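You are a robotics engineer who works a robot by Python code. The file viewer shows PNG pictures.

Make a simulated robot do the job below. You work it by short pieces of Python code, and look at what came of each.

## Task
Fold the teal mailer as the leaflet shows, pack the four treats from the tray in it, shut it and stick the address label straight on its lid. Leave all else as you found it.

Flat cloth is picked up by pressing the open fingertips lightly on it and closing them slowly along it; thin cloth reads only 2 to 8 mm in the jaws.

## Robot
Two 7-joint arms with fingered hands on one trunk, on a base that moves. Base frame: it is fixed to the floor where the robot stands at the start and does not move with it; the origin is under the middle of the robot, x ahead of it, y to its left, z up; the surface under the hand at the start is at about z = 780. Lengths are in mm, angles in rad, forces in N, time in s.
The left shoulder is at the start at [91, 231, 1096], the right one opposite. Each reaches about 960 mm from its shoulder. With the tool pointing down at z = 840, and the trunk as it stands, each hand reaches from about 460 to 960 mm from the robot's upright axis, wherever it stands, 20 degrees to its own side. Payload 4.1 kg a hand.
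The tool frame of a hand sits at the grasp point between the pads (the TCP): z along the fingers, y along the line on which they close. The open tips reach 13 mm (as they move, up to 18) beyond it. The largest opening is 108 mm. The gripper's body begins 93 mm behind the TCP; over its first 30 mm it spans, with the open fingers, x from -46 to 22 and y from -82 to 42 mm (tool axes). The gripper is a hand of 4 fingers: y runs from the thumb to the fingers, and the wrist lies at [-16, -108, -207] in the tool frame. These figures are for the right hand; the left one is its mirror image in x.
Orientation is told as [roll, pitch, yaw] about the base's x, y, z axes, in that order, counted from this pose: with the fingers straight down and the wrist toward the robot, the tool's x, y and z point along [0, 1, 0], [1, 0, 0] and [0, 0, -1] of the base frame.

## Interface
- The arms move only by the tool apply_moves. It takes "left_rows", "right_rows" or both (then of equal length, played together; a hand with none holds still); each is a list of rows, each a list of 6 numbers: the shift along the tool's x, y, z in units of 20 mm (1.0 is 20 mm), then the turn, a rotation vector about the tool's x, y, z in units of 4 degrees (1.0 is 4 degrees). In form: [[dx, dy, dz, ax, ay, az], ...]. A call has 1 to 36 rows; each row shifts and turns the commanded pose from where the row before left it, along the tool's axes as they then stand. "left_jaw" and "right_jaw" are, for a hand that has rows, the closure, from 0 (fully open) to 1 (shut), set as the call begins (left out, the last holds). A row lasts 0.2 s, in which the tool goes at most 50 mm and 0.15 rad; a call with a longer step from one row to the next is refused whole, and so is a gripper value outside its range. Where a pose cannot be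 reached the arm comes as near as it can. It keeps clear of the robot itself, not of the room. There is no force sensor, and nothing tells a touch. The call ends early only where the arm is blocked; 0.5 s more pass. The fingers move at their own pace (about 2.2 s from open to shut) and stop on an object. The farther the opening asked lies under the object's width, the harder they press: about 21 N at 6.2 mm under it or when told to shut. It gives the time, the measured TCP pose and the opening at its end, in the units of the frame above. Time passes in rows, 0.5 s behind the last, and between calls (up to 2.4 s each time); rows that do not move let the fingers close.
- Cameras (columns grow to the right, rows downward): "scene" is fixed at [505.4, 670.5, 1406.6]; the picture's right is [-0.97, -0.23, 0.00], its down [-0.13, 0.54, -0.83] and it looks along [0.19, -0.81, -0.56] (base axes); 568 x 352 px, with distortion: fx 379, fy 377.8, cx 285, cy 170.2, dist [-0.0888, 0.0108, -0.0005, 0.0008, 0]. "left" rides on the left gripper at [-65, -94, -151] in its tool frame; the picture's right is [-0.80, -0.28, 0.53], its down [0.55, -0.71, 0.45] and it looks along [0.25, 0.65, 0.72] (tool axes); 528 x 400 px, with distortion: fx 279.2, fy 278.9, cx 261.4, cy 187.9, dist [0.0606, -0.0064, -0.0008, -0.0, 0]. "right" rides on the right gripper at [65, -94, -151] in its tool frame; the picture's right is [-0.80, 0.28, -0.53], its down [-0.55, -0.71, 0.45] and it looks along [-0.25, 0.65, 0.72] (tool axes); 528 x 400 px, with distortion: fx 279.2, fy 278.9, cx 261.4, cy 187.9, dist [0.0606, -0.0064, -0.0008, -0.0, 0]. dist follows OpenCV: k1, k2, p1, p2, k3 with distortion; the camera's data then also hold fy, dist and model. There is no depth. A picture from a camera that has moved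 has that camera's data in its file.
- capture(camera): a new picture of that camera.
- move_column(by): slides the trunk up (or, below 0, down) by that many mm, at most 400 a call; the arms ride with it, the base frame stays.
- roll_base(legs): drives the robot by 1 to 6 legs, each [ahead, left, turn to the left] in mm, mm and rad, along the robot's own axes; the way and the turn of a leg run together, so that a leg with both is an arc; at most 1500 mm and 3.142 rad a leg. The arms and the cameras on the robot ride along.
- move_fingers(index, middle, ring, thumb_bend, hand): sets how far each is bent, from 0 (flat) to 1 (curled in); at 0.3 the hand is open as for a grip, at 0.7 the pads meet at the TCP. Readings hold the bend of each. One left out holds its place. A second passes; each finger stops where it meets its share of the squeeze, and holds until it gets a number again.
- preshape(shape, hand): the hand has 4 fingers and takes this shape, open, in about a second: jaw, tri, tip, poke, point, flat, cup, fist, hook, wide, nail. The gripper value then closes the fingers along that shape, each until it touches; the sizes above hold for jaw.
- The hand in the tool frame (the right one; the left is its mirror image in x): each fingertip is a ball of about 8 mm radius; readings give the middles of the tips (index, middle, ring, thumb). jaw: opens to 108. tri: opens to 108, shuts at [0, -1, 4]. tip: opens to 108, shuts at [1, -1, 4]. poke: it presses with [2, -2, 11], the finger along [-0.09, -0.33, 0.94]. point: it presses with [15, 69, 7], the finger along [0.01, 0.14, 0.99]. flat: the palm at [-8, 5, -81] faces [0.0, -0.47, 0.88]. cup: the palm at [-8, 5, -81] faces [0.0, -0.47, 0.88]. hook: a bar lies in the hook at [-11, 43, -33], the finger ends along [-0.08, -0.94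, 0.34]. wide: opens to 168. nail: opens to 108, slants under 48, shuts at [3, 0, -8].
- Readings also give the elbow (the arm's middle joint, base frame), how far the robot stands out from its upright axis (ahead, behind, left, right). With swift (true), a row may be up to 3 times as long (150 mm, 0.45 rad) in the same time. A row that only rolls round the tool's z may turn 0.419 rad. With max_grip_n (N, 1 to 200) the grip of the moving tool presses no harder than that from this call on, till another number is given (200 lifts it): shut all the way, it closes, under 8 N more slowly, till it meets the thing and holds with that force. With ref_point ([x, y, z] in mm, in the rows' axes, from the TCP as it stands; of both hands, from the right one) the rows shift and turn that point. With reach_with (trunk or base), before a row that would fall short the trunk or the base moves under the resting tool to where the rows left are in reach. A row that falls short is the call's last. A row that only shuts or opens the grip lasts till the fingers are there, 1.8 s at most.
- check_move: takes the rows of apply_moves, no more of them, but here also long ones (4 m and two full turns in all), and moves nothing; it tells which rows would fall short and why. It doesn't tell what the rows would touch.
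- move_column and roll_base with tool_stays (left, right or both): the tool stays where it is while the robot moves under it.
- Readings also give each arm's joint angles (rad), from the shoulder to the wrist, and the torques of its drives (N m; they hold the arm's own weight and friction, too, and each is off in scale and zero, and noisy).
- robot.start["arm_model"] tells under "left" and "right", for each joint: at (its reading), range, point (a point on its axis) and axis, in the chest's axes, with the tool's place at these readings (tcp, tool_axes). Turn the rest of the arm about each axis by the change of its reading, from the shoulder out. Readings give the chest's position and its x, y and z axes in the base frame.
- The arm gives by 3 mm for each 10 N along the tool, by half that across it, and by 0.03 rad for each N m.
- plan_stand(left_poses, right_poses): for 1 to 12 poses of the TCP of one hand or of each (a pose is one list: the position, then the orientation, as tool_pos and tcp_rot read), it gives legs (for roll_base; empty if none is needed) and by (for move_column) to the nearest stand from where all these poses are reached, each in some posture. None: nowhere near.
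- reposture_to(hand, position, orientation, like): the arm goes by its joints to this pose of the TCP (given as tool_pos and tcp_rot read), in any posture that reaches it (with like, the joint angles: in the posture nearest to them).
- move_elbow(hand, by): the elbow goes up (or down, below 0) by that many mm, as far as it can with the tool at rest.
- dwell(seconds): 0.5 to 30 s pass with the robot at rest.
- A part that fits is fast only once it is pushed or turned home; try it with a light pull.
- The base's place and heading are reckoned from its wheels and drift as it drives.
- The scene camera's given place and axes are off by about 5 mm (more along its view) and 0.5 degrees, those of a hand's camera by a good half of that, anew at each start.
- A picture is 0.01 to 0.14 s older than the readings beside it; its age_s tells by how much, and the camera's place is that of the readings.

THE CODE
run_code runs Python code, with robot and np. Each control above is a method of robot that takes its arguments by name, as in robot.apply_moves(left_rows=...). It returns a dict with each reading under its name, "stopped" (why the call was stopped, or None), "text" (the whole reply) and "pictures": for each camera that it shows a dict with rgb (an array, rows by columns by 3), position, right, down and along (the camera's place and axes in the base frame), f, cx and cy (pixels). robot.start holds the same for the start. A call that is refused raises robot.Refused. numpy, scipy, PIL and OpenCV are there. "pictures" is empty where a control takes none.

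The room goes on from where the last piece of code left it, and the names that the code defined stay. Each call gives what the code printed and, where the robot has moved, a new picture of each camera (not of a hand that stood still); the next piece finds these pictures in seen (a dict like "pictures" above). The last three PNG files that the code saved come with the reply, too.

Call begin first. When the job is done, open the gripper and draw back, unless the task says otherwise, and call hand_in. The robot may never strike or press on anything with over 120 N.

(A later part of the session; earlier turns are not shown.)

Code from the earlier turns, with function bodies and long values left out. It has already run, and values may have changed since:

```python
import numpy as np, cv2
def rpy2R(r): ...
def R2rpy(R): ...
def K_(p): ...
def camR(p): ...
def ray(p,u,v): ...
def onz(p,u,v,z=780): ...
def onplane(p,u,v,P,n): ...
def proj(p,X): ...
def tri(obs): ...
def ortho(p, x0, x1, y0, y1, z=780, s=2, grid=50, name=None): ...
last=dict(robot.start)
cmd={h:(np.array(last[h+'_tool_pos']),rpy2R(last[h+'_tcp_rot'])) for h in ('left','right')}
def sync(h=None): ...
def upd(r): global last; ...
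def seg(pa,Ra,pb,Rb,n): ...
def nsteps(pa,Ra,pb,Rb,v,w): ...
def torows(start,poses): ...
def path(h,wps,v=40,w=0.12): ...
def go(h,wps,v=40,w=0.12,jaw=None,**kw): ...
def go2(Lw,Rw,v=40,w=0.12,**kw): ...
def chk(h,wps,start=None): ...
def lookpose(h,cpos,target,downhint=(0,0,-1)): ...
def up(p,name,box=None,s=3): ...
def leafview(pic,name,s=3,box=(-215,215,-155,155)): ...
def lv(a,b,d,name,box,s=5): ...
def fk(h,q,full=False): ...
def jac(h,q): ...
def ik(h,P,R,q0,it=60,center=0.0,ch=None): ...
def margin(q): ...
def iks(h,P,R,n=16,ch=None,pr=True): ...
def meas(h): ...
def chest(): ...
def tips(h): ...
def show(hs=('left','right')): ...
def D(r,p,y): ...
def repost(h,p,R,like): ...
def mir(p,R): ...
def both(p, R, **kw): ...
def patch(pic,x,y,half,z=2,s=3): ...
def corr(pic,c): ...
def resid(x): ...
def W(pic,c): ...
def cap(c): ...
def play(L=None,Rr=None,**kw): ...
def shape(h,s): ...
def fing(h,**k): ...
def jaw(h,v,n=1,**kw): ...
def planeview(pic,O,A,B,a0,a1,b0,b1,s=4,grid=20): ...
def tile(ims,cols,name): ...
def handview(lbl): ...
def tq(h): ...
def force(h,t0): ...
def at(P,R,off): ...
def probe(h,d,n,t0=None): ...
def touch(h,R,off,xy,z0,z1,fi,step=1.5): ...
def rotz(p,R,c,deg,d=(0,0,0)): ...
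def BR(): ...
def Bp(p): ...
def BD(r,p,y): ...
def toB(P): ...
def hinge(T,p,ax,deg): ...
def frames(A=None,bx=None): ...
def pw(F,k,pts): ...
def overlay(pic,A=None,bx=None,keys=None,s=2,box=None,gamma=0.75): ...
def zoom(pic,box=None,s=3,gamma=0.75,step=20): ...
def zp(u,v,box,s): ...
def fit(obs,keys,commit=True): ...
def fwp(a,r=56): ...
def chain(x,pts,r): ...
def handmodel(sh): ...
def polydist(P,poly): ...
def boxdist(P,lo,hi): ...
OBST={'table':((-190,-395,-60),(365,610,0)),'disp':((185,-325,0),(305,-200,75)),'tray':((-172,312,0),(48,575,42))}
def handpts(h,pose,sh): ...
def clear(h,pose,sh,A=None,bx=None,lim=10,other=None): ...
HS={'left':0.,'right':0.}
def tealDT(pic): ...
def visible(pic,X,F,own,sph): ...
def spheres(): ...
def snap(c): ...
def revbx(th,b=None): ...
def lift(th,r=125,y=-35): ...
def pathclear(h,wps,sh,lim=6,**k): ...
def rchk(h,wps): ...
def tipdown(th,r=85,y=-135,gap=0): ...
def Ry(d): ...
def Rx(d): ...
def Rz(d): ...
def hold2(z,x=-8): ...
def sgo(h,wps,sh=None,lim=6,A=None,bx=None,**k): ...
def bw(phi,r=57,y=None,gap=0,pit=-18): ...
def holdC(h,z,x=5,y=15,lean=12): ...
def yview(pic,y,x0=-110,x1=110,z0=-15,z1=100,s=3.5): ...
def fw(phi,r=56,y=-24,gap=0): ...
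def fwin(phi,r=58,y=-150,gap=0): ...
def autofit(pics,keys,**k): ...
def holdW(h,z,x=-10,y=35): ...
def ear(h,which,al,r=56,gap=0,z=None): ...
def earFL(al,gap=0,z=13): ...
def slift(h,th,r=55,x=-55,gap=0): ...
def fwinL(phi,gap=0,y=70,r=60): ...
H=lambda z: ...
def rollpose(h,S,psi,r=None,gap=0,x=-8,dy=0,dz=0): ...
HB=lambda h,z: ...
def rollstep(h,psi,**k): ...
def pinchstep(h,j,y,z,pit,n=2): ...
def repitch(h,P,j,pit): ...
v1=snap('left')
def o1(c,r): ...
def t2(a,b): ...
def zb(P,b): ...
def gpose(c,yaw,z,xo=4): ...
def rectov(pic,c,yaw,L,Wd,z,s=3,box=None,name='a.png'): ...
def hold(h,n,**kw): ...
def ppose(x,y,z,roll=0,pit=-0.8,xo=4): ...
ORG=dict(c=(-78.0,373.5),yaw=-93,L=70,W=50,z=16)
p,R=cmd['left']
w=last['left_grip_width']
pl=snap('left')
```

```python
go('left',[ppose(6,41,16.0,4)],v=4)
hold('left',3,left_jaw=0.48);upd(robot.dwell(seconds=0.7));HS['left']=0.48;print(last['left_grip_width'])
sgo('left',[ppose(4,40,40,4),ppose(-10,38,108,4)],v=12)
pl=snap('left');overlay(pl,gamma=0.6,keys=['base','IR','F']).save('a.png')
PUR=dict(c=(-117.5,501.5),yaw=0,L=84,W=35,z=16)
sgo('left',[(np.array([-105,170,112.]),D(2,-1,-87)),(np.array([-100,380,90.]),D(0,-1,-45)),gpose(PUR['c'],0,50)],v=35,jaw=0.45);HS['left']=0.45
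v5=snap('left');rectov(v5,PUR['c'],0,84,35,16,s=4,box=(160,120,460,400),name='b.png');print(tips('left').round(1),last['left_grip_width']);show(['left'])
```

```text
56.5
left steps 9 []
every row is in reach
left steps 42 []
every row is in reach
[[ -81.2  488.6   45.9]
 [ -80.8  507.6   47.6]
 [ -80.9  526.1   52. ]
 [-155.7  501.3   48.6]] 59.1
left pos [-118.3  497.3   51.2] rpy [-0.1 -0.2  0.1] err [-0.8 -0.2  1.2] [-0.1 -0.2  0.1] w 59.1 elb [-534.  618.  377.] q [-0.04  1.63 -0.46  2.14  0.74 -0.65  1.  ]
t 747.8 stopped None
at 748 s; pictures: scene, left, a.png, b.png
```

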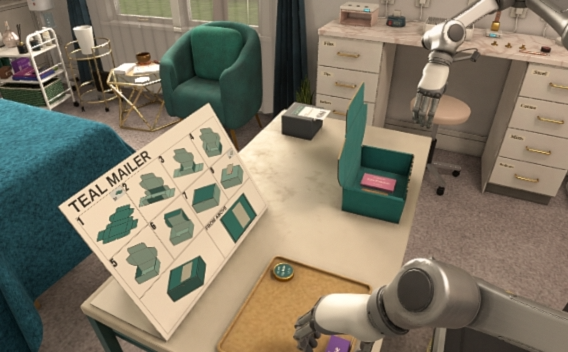

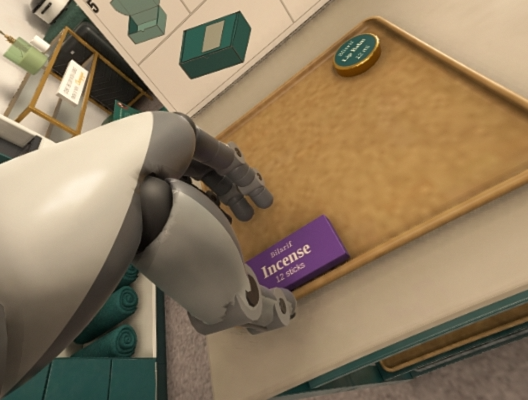

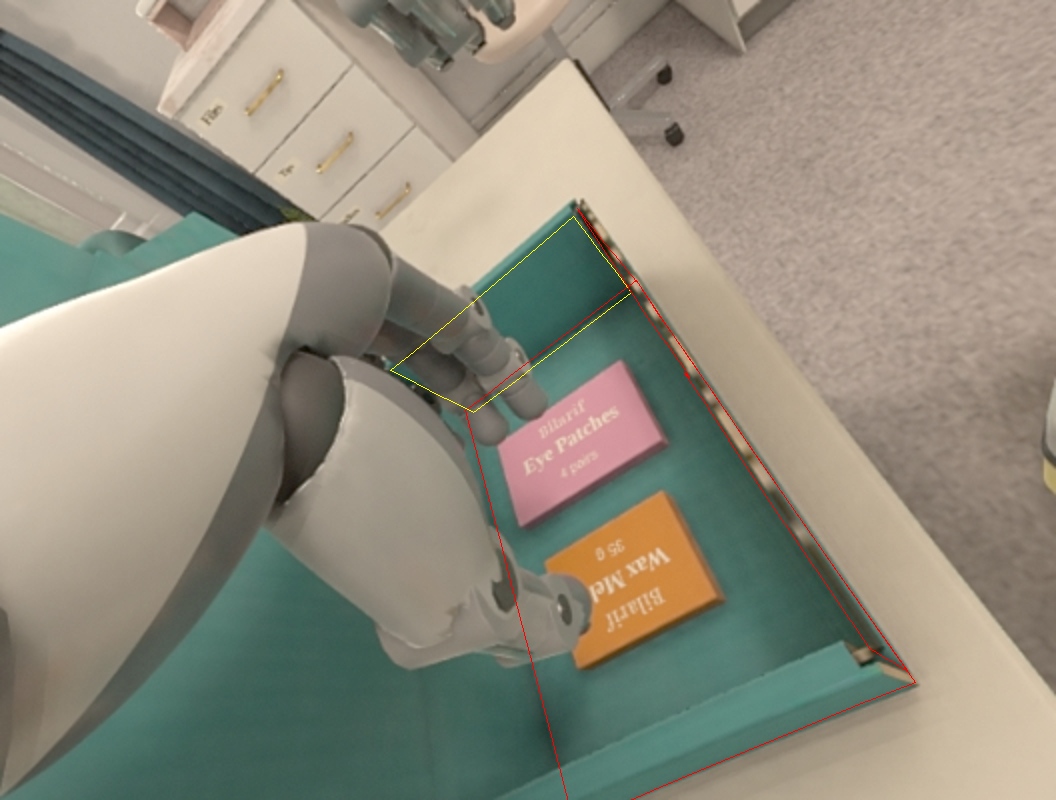

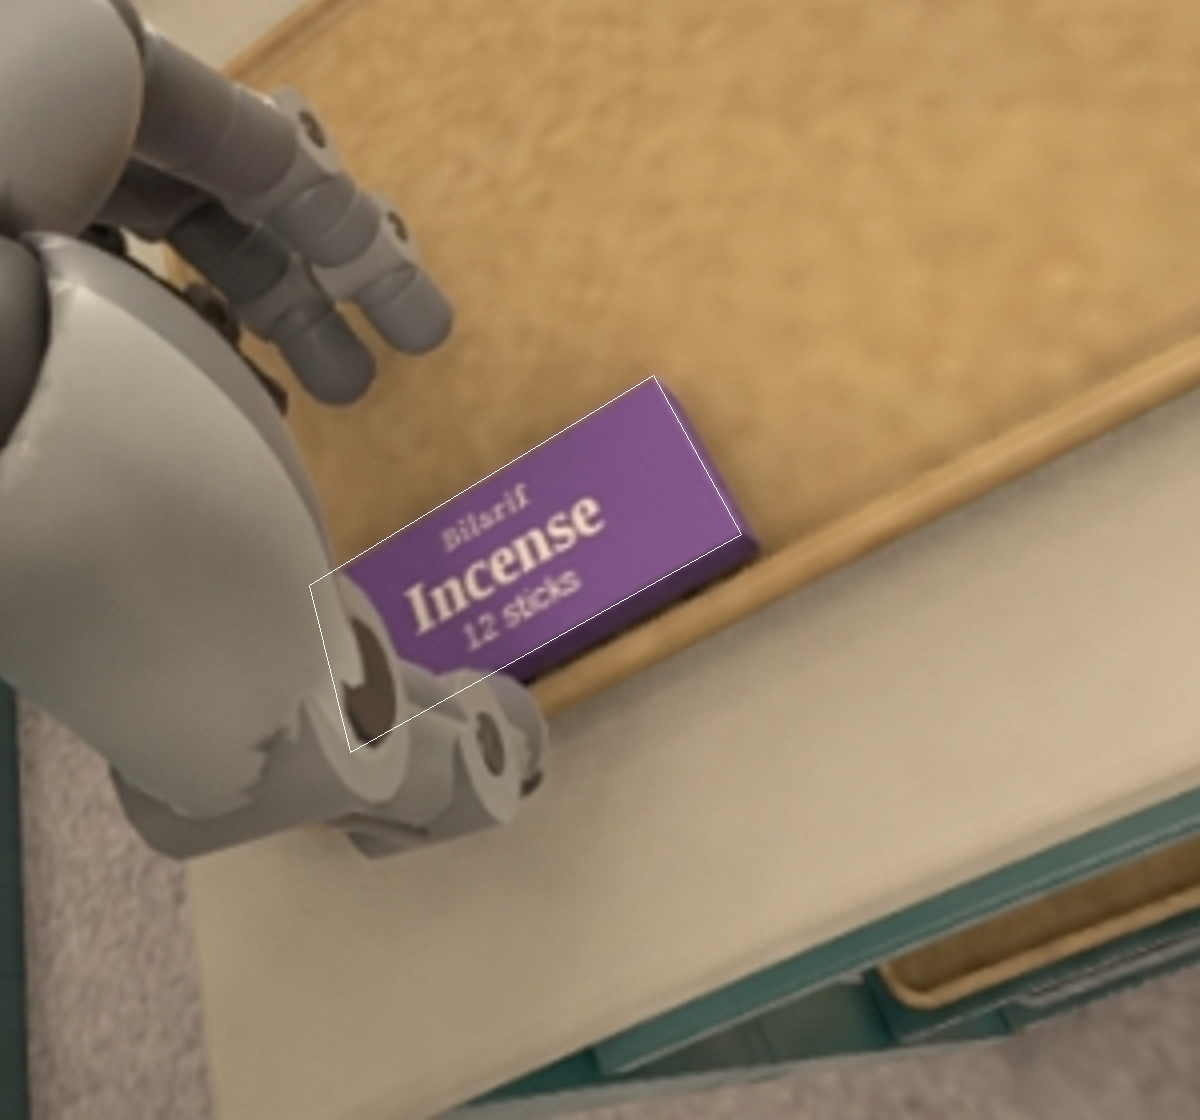

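```python
def lineYZ(obs):
    # line parallel to Y seen in several views -> (X,z)
    A=[];b=[]
    for p,u,v in obs:
        o,d=ray(p,u,v);n=np.array([d[2],-d[0]]);n/=np.linalg.norm(n);A.append(n);b.append(n@o[[0,2]])
    return np.linalg.lstsq(np.array(A),np.array(b),rcond=None)[0].round(1)
z5=lambda c,r:(v5,160+(c+.5)/4-.5,120+(r+.5)/4-.5)
print('rim centre',lineYZ([(v1,*o1(400,662)),z5(800,557)]))
print('rim far silhouette/inner', lineYZ([(v1,*o1(400,656)),z5(800,534)]))
print('purple front top',lineYZ([(v1,*o1(400,645)),z5(700,557)]),'back top',lineYZ([(v1,*o1(400,541)),z5(620,398)]))
print('table edge',lineYZ([(v1,*o1(400,788)),z5(900,865)]),lineYZ([(v1,*o1(400,788)),z5(900,905)]))
print(v1['position'],v5['position'])
```

```text
rim centre [-140.6    9.6]
rim far silhouette/inner [-138.6   13. ]
purple front top [-134.9   15.4] back top [-99.5  14.3]
table edge [-184.6    6.4] [-186.8  -10. ]
[-141.13652572  449.31557778  317.54850867] [-212.26795277  433.03709351  202.27331216]
at 748 s; pictures: none, as the robot has not moved
```

```python
R=D(0,0,0);go('left',[(np.array([-105.5,497.3,28.]),R)],v=8)
probe('left',(0,0,-1.5),4)
pl=snap('left');zoom(pl,(200,200,400,380),5).save('a.png')
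```

```text
[-105.5  497.3   26.5] err [-1.3  0.7 -1.4] idx [-69.8 489.3  19.8] th [-144.2  501.9   22.5] F [-0. -0. -0.]
[-105.5  497.3   25. ] err [-0.2  1.4  0.1] idx [-68.7 490.   19.8] th [-143.1  502.6   22.5] F [-1.4  0.1  1.1]
[-105.5  497.3   23.5] err [0.2 1.6 0.2] idx [-68.3 490.2  18.4] th [-142.7  502.8   21.1] F [-2.1 -0.9  1.3]
[-105.5  497.3   22. ] err [-0.4  0.4  0.5] idx [-68.9 488.9  17.2] th [-143.3  501.6   19.9] F [ 4.1 -0.3 -2.7]
at 751 s; pictures: scene, left, a.png
```

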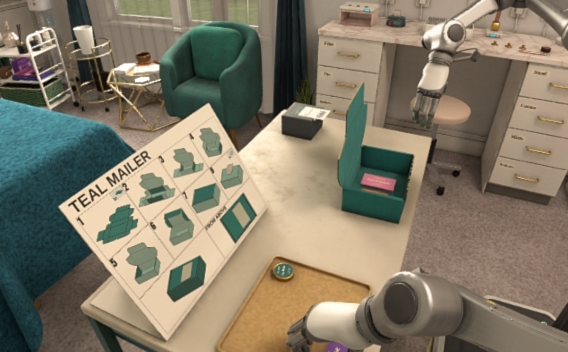

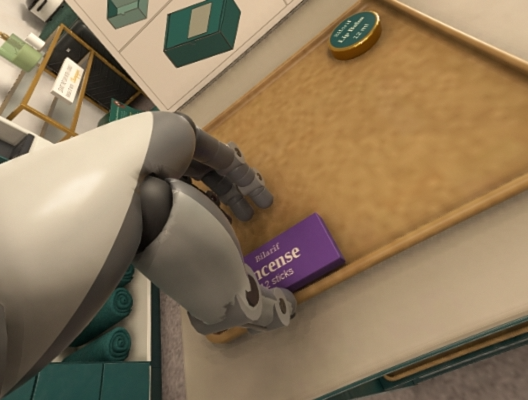

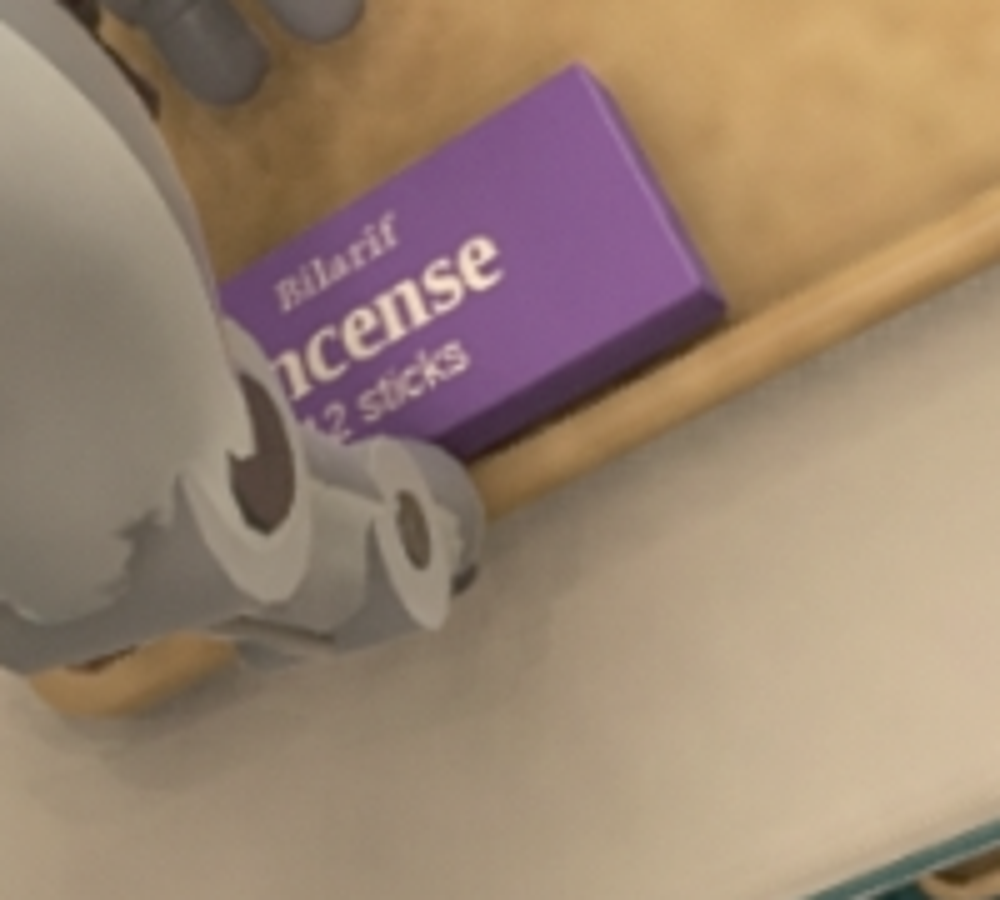

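```python
R=D(0,-1.5,0)
go('left',[(np.array([-100,496.5,22.5]),R),(np.array([-94,496.5,21.]),R),(np.array([-88,496.5,17.5]),R),(np.array([-76,496.5,17.]),R)],v=2)
print(tips('left').round(1),(meas('left')[0]-cmd['left'][0]).round(1))
pl=snap('left');ortho(pl,-160,0,400,580,z=15,s=5,grid=25,name='a.png')
```

```text
[[ -41.4  488.    16.8]
 [ -40.9  506.9   18.7]
 [ -41.1  525.4   23.2]
 [-116.4  500.3   18.1]] [-2.5  0.2  4.7]
at 755 s; pictures: scene, left, a.png
```

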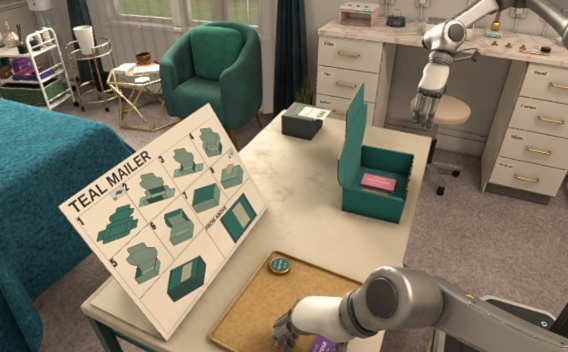

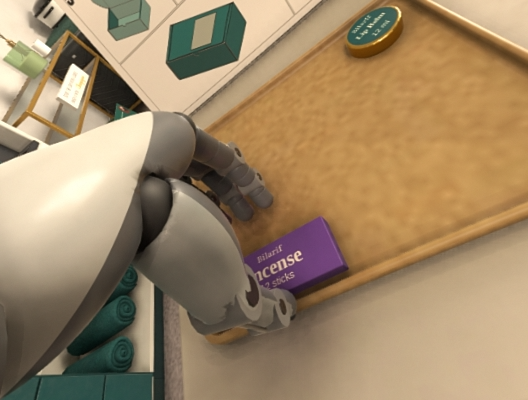

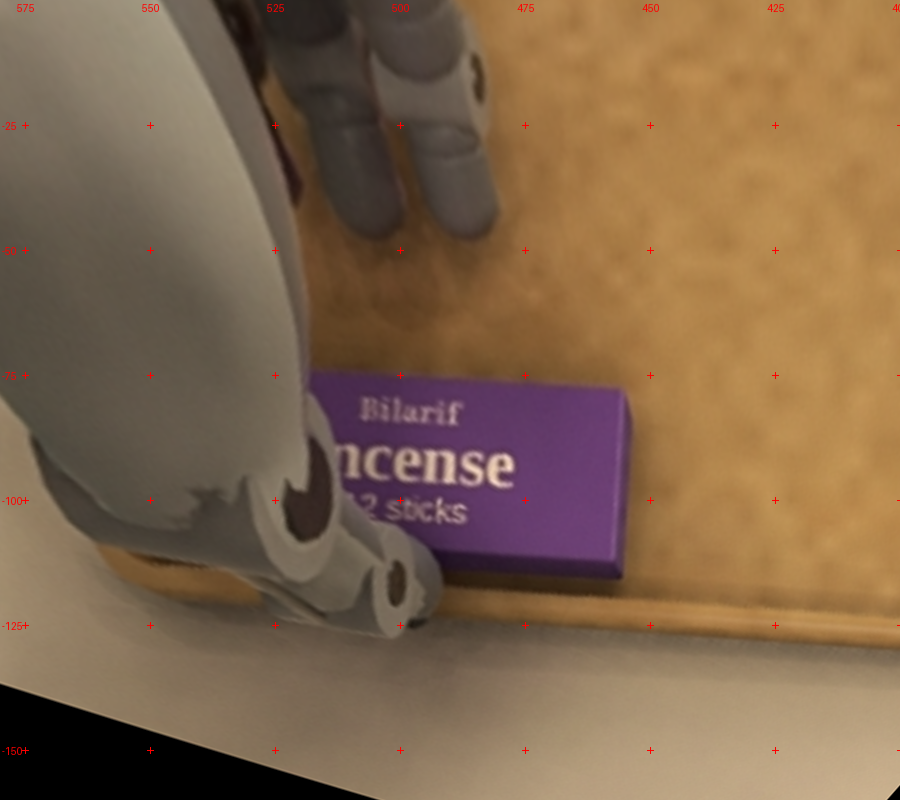

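```python
R=D(0,-1.5,0)
go('left',[(np.array([-100,497.5,17.5]),R)],v=2)
print(tips('left').round(1),(meas('left')[0]-cmd['left'][0]).round(1))
pl=snap('left');ortho(pl,-170,100,290,590,z=12,s=3,grid=25,name='a.png');ortho(v1,-170,100,290,590,z=12,s=3,grid=25,name='b.png')
```

```text
[[ -62.1  489.5   13.9]
 [ -61.7  508.5   15.7]
 [ -62.   527.    20.1]
 [-137.2  501.8   14.1]] [0.7 0.8 0.7]
at 758 s; pictures: scene, left, a.png, b.png
```

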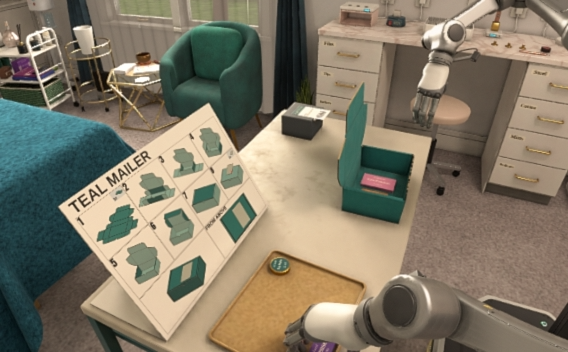

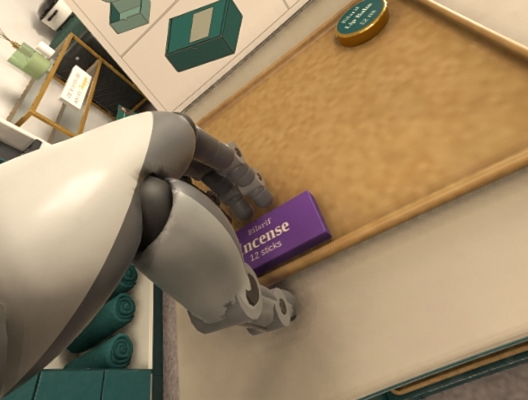

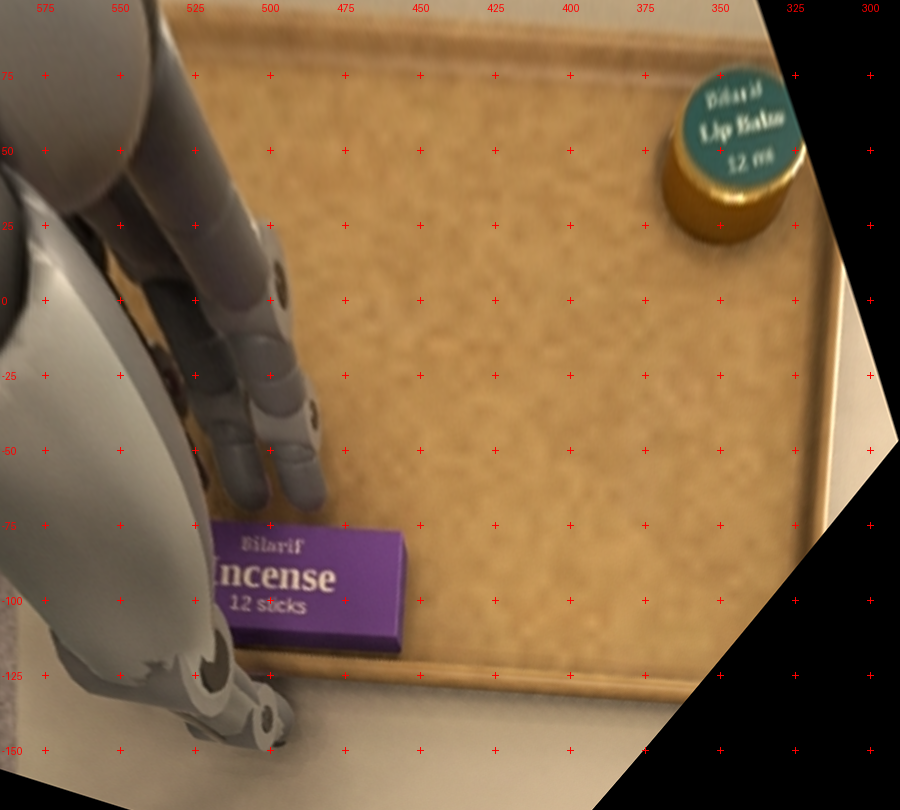

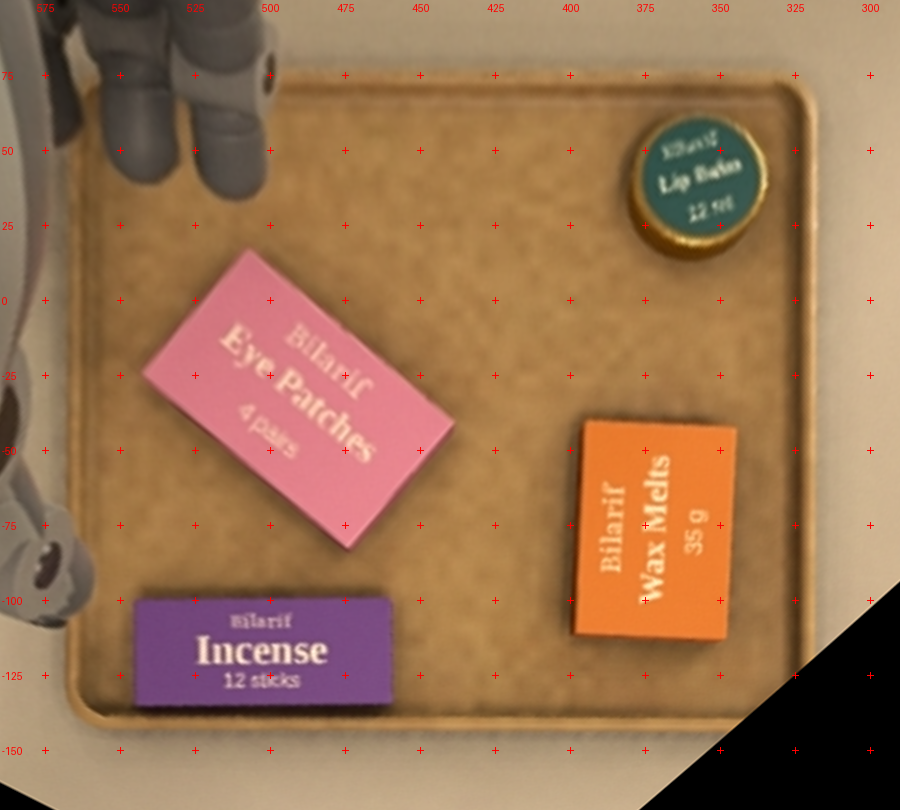

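```python
OBST['tray']=((-135,305,0),(95,567,18))
p,R=cmd['left'];go('left',[(p+[0,0,40],R)],v=10)
sgo('left',[(np.array([-40,600,70.]),D(0,15,-45))],v=30,jaw=0.17);HS['left']=0.17
v6=snap('left');ortho(v6,-160,0,420,600,z=13.5,s=5,grid=25,name='a.png');print(v6['position'].round())
```

```text
left steps 11 []
every row is in reach
[-124.  593.  241.]
at 761 s; pictures: scene, left, a.png
```

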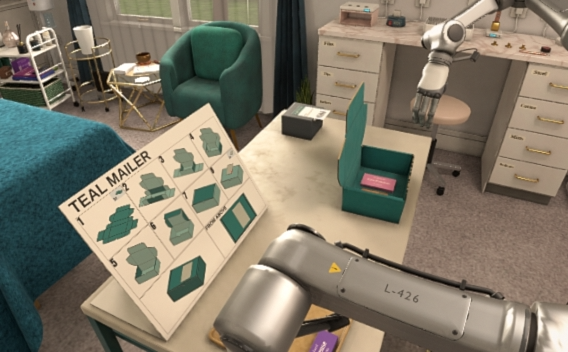

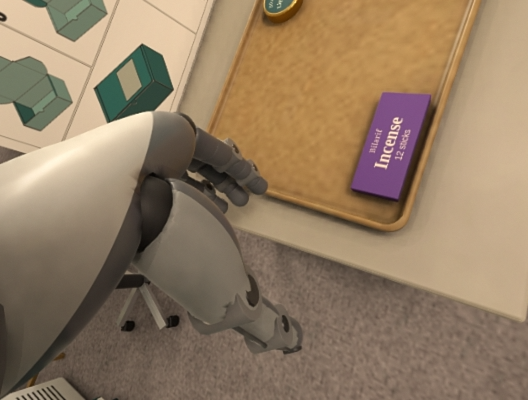

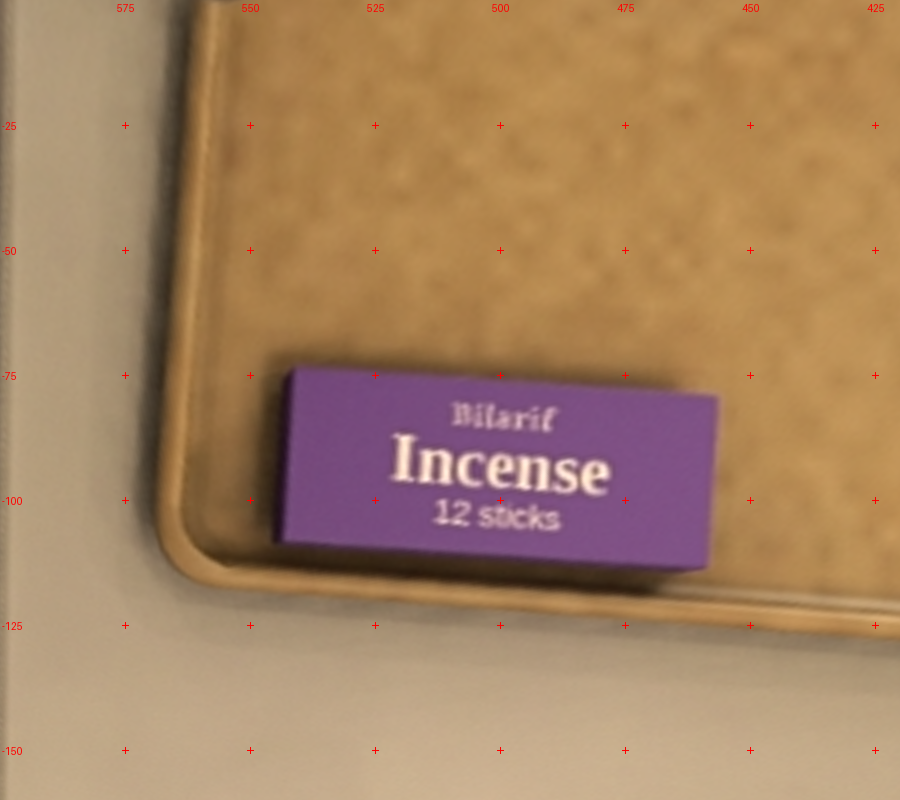

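```python
c=(-93.2,499.0);yw=-93.6
p,R=gpose(c,yw,45,xo=0);R=D(0,-1,yw)
sgo('left',[(p,R)],v=25);print(tips('left').round(1))
go('left',[(p+[0,0,-17],R)],v=6);print(tips('left').round(1),last['left_grip_width'])
pl=snap('left');rectov(pl,(-93.5,500.1),-3.6,85,35,14,s=4,box=(160,120,460,400),name='b.png')
```

```text
left steps 12 []
every row is in reach
[[-107.7  446.5   40.7]
 [ -87.5  446.5   42.5]
 [ -70.5  444.1   45.5]
 [ -85.9  551.2   41.4]]
[[-106.4  446.3   23.6]
 [ -86.2  446.3   25.3]
 [ -69.2  444.    28.3]
 [ -85.   551.    24.5]] 93.1
at 764 s; pictures: scene, left, b.png
```

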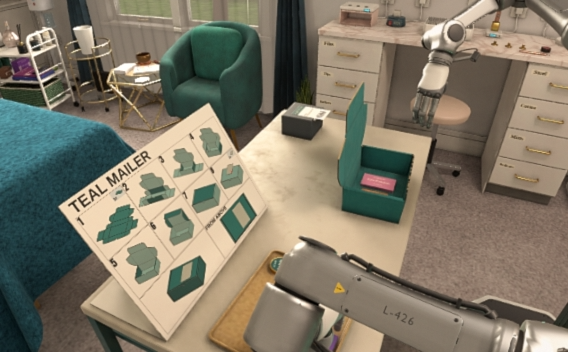

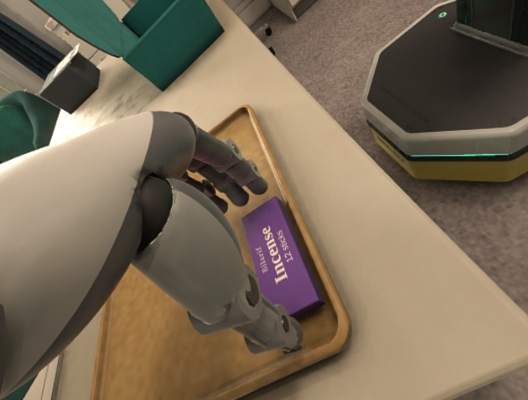

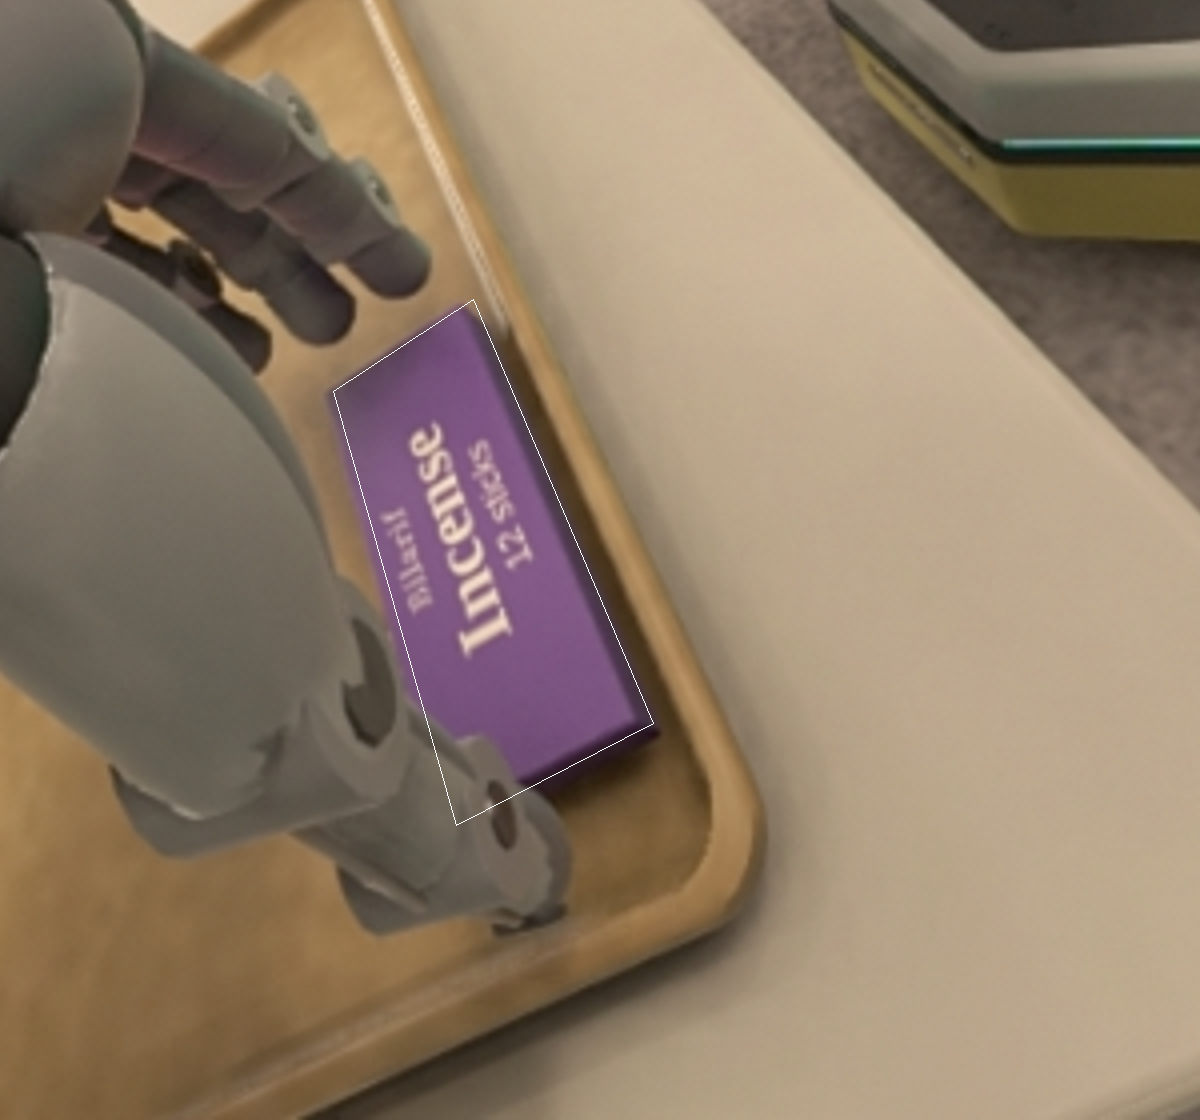

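```python
p,R=cmd['left'];go('left',[(p+[2.5,1.8,-1],R)])
probe('left',(0,0,-2.2),5)
pl=snap('left');zoom(pl,(160,120,460,400),4).save('a.png')
```

```text
[-90.7 500.8  24.8] err [-0.2  0.8  0.9] idx [-103.5  449.3   21. ] th [-82.1 554.   21.9] F [-0. -0. -0.]
[-90.7 500.8  22.6] err [-1.4  0.3  1.4] idx [-104.7  448.7   19.3] th [-83.3 553.4  20.2] F [ 0.4  0.7 -0.9]
[-90.7 500.8  20.4] err [-1.9  0.2  1.2] idx [-105.2  448.7   16.9] th [-84.2 552.9  17.9] F [ 0.8 -0.6 -0.5]
[-90.7 500.8  18.2] err [-1.7  1.1  1.1] idx [-104.8  449.5   14.6] th [-84.1 553.6  16.7] F [ 1.8 -0.  -1.8]
[-90.7 500.8  16. ] err [-0.9 -0.8  1.9] idx [-104.1  447.6   13.1] th [-83.2 551.5  14.3] F [ 2.5 -0.8 -1.7]
at 767 s; pictures: scene, left, a.png
```

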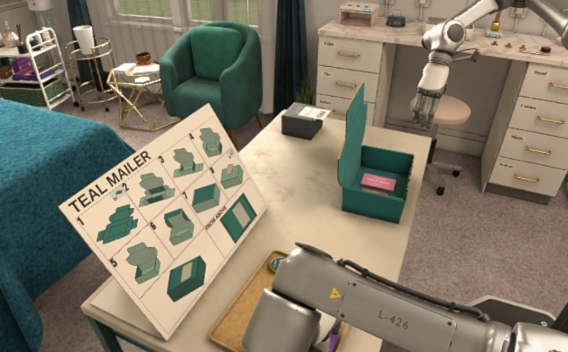

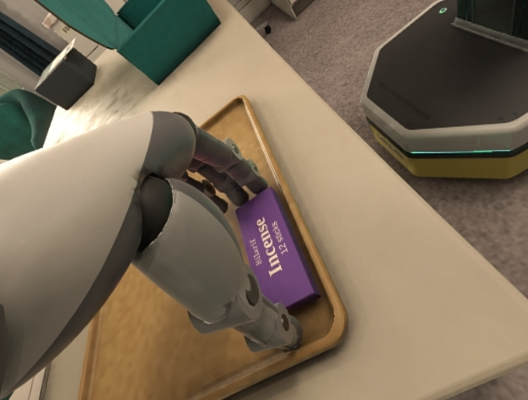

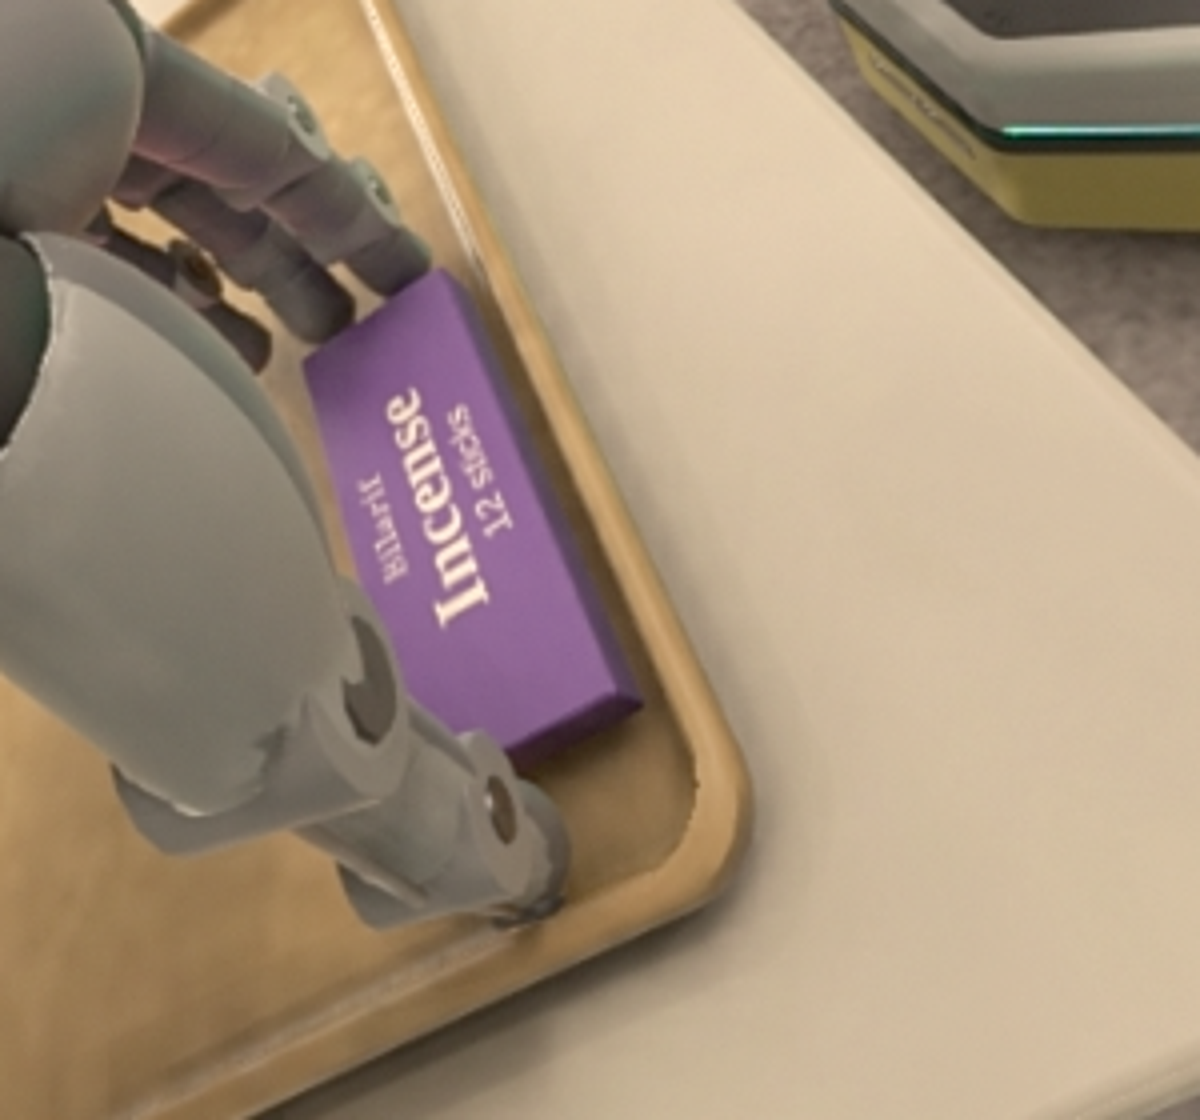

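```python
p,R=cmd['left'];go('left',[(p+[0,0,-1.0],R)])
hold('left',4,left_jaw=0.4,max_grip_n=6);upd(robot.dwell(seconds=1.0));print(last['left_grip_width'],tips('left').round(1))
p,R=cmd['left'];go('left',[(p+[3,0,8],R)],v=3);print(last['left_grip_width'])
pl=snap('left');zoom(pl,(160,120,460,400),4).save('a.png')
```

```text
83.0 [[-101.8  453.    12.7]
 [ -83.6  452.    14.5]
 [ -65.3  455.7   18.5]
 [ -83.7  548.5   13.7]]
81.9
at 771 s; pictures: scene, left, a.png
```

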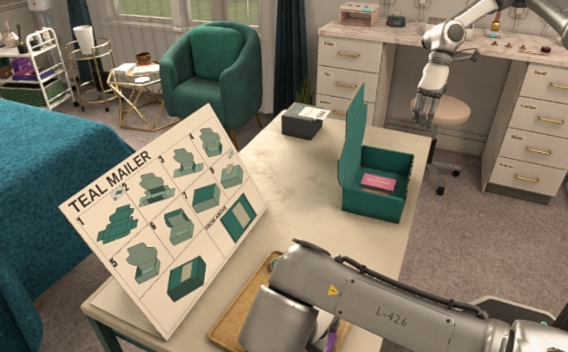

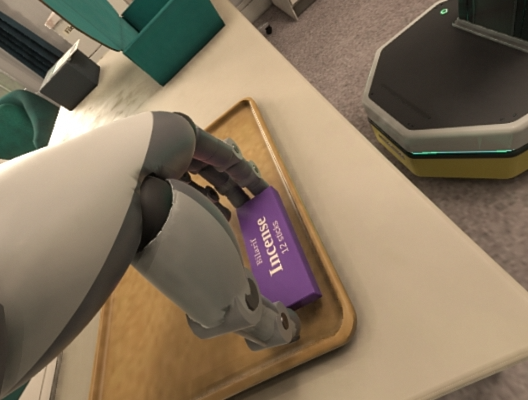

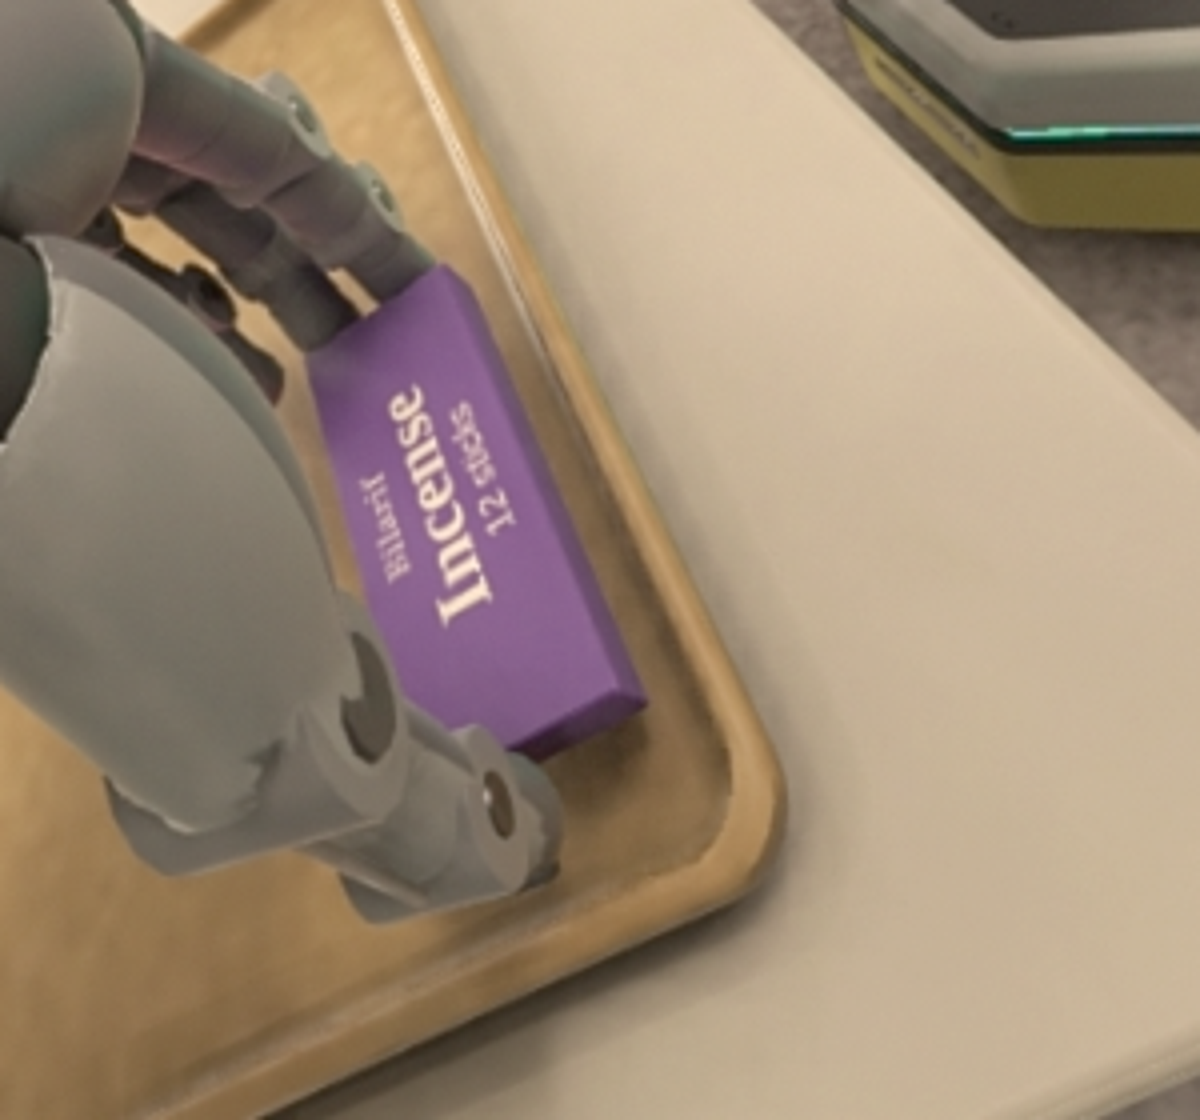

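```python
p,R=cmd['left'];go('left',[(np.array([-55,485,22.]),R),(np.array([-55,485,15.3]),R)],v=5)
hold('left',3,left_jaw=0.15);upd(robot.dwell(seconds=0.7));print(last['left_grip_width'])
go('left',[(np.array([-55,485,50.]),R)],v=10)
PUR=dict(c=(-55.5,484.5),yaw=-3.6)
sgo('left',[gpose(PUR['c'],-3.6,42)],v=20,jaw=0.52);HS['left']=0.52
pl=snap('left');rectov(pl,PUR['c'],-3.6,85,35,14.5,s=4,box=(160,120,460,400),name='b.png');print(tips('left').round(1),last['left_grip_width'])
```

```text
91.3
left steps 20 []
every row is in reach
[[-23.3 471.9  37.8]
 [-22.4 490.1  37.9]
 [-20.2 508.5  42.6]
 [-90.  488.4  40.1]] 51.5
at 781 s; pictures: scene, left, b.png
```

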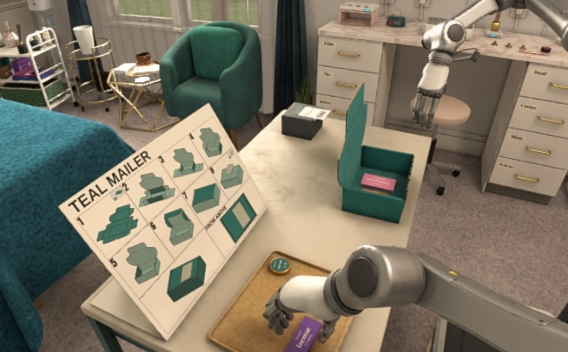

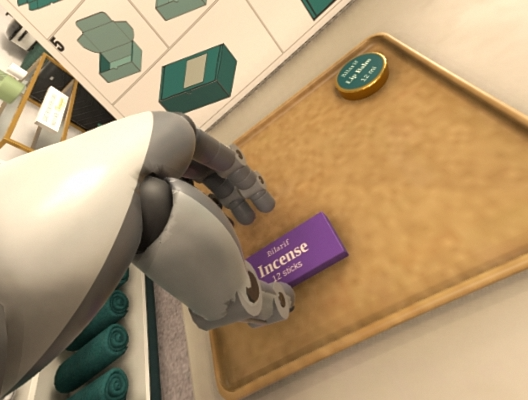

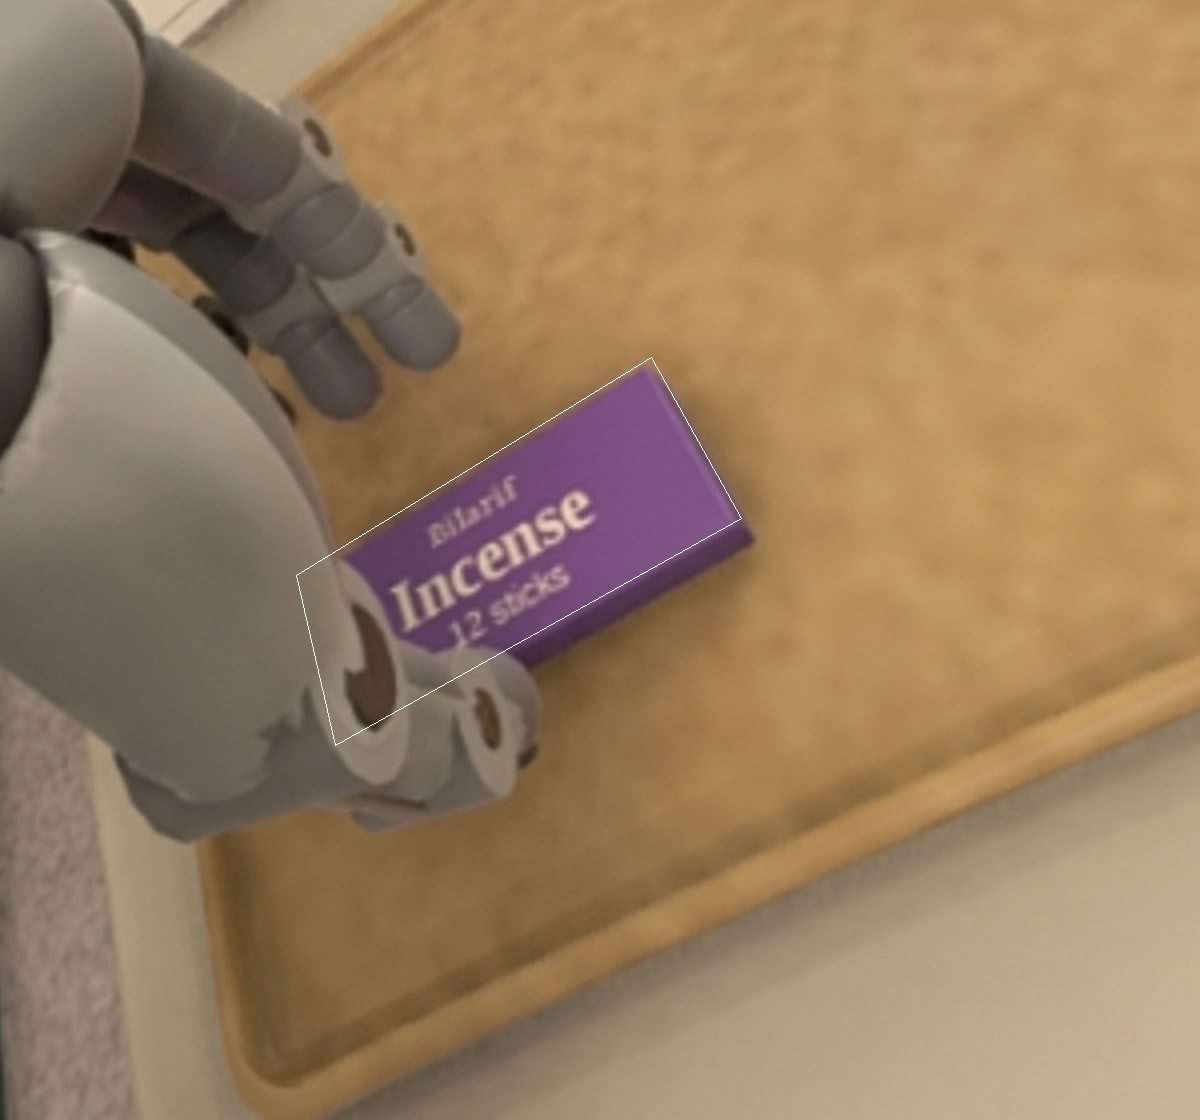

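```python
p,R=gpose((-56,485.5),-3.6,15.5);R=D(0,-1.2,-3.6);go('left',[(p+[0,0,6],R)],v=8);go('left',[(p,R)],v=3);print(tips('left').round(1),(meas('left')[0]-cmd['left'][0]).round(1))
hold('left',4,left_jaw=0.9,max_grip_n=8);upd(robot.dwell(seconds=0.8));print(last['left_grip_width'])
p,R=cmd['left'];go('left',[(p+[0,0,25],R)],v=6);w=last['left_grip_width'];print(w,tips('left').round(1))
assert 27<w<38
HS['left']=0.66
sgo('left',[(np.array([-70,400,60.]),D(0,-1,-45)),(np.array([-105,240,70.]),D(0,-1,-87)),(np.array([-105,170,108.]),D(2,-1,-87)),ppose(-12,-33,108,4)],v=22,w=0.08);print(last['left_grip_width'])
sgo('left',[ppose(3,-33,70,4),ppose(3,-33,36,4)],v=10);print(last['left_grip_width'])
pl=snap('left');overlay(pl,gamma=0.6,keys=['base','IR','F']).save('a.png')
```

```text
[[-24.7 471.8  14.1]
 [-23.7 490.   14.2]
 [-21.6 508.4  19. ]
 [-91.3 488.4  15. ]] [-1.1  1.4  2.5]
28.6
30.3 [[-36.9 472.5  35.9]
 [-35.2 490.   38.8]
 [-35.5 508.7  42. ]
 [-82.9 486.   37.5]]
left steps 49 []
every row is in reach
29.3
left steps 7 []
every row is in reach
29.7
at 797 s; pictures: scene, left, a.png
```

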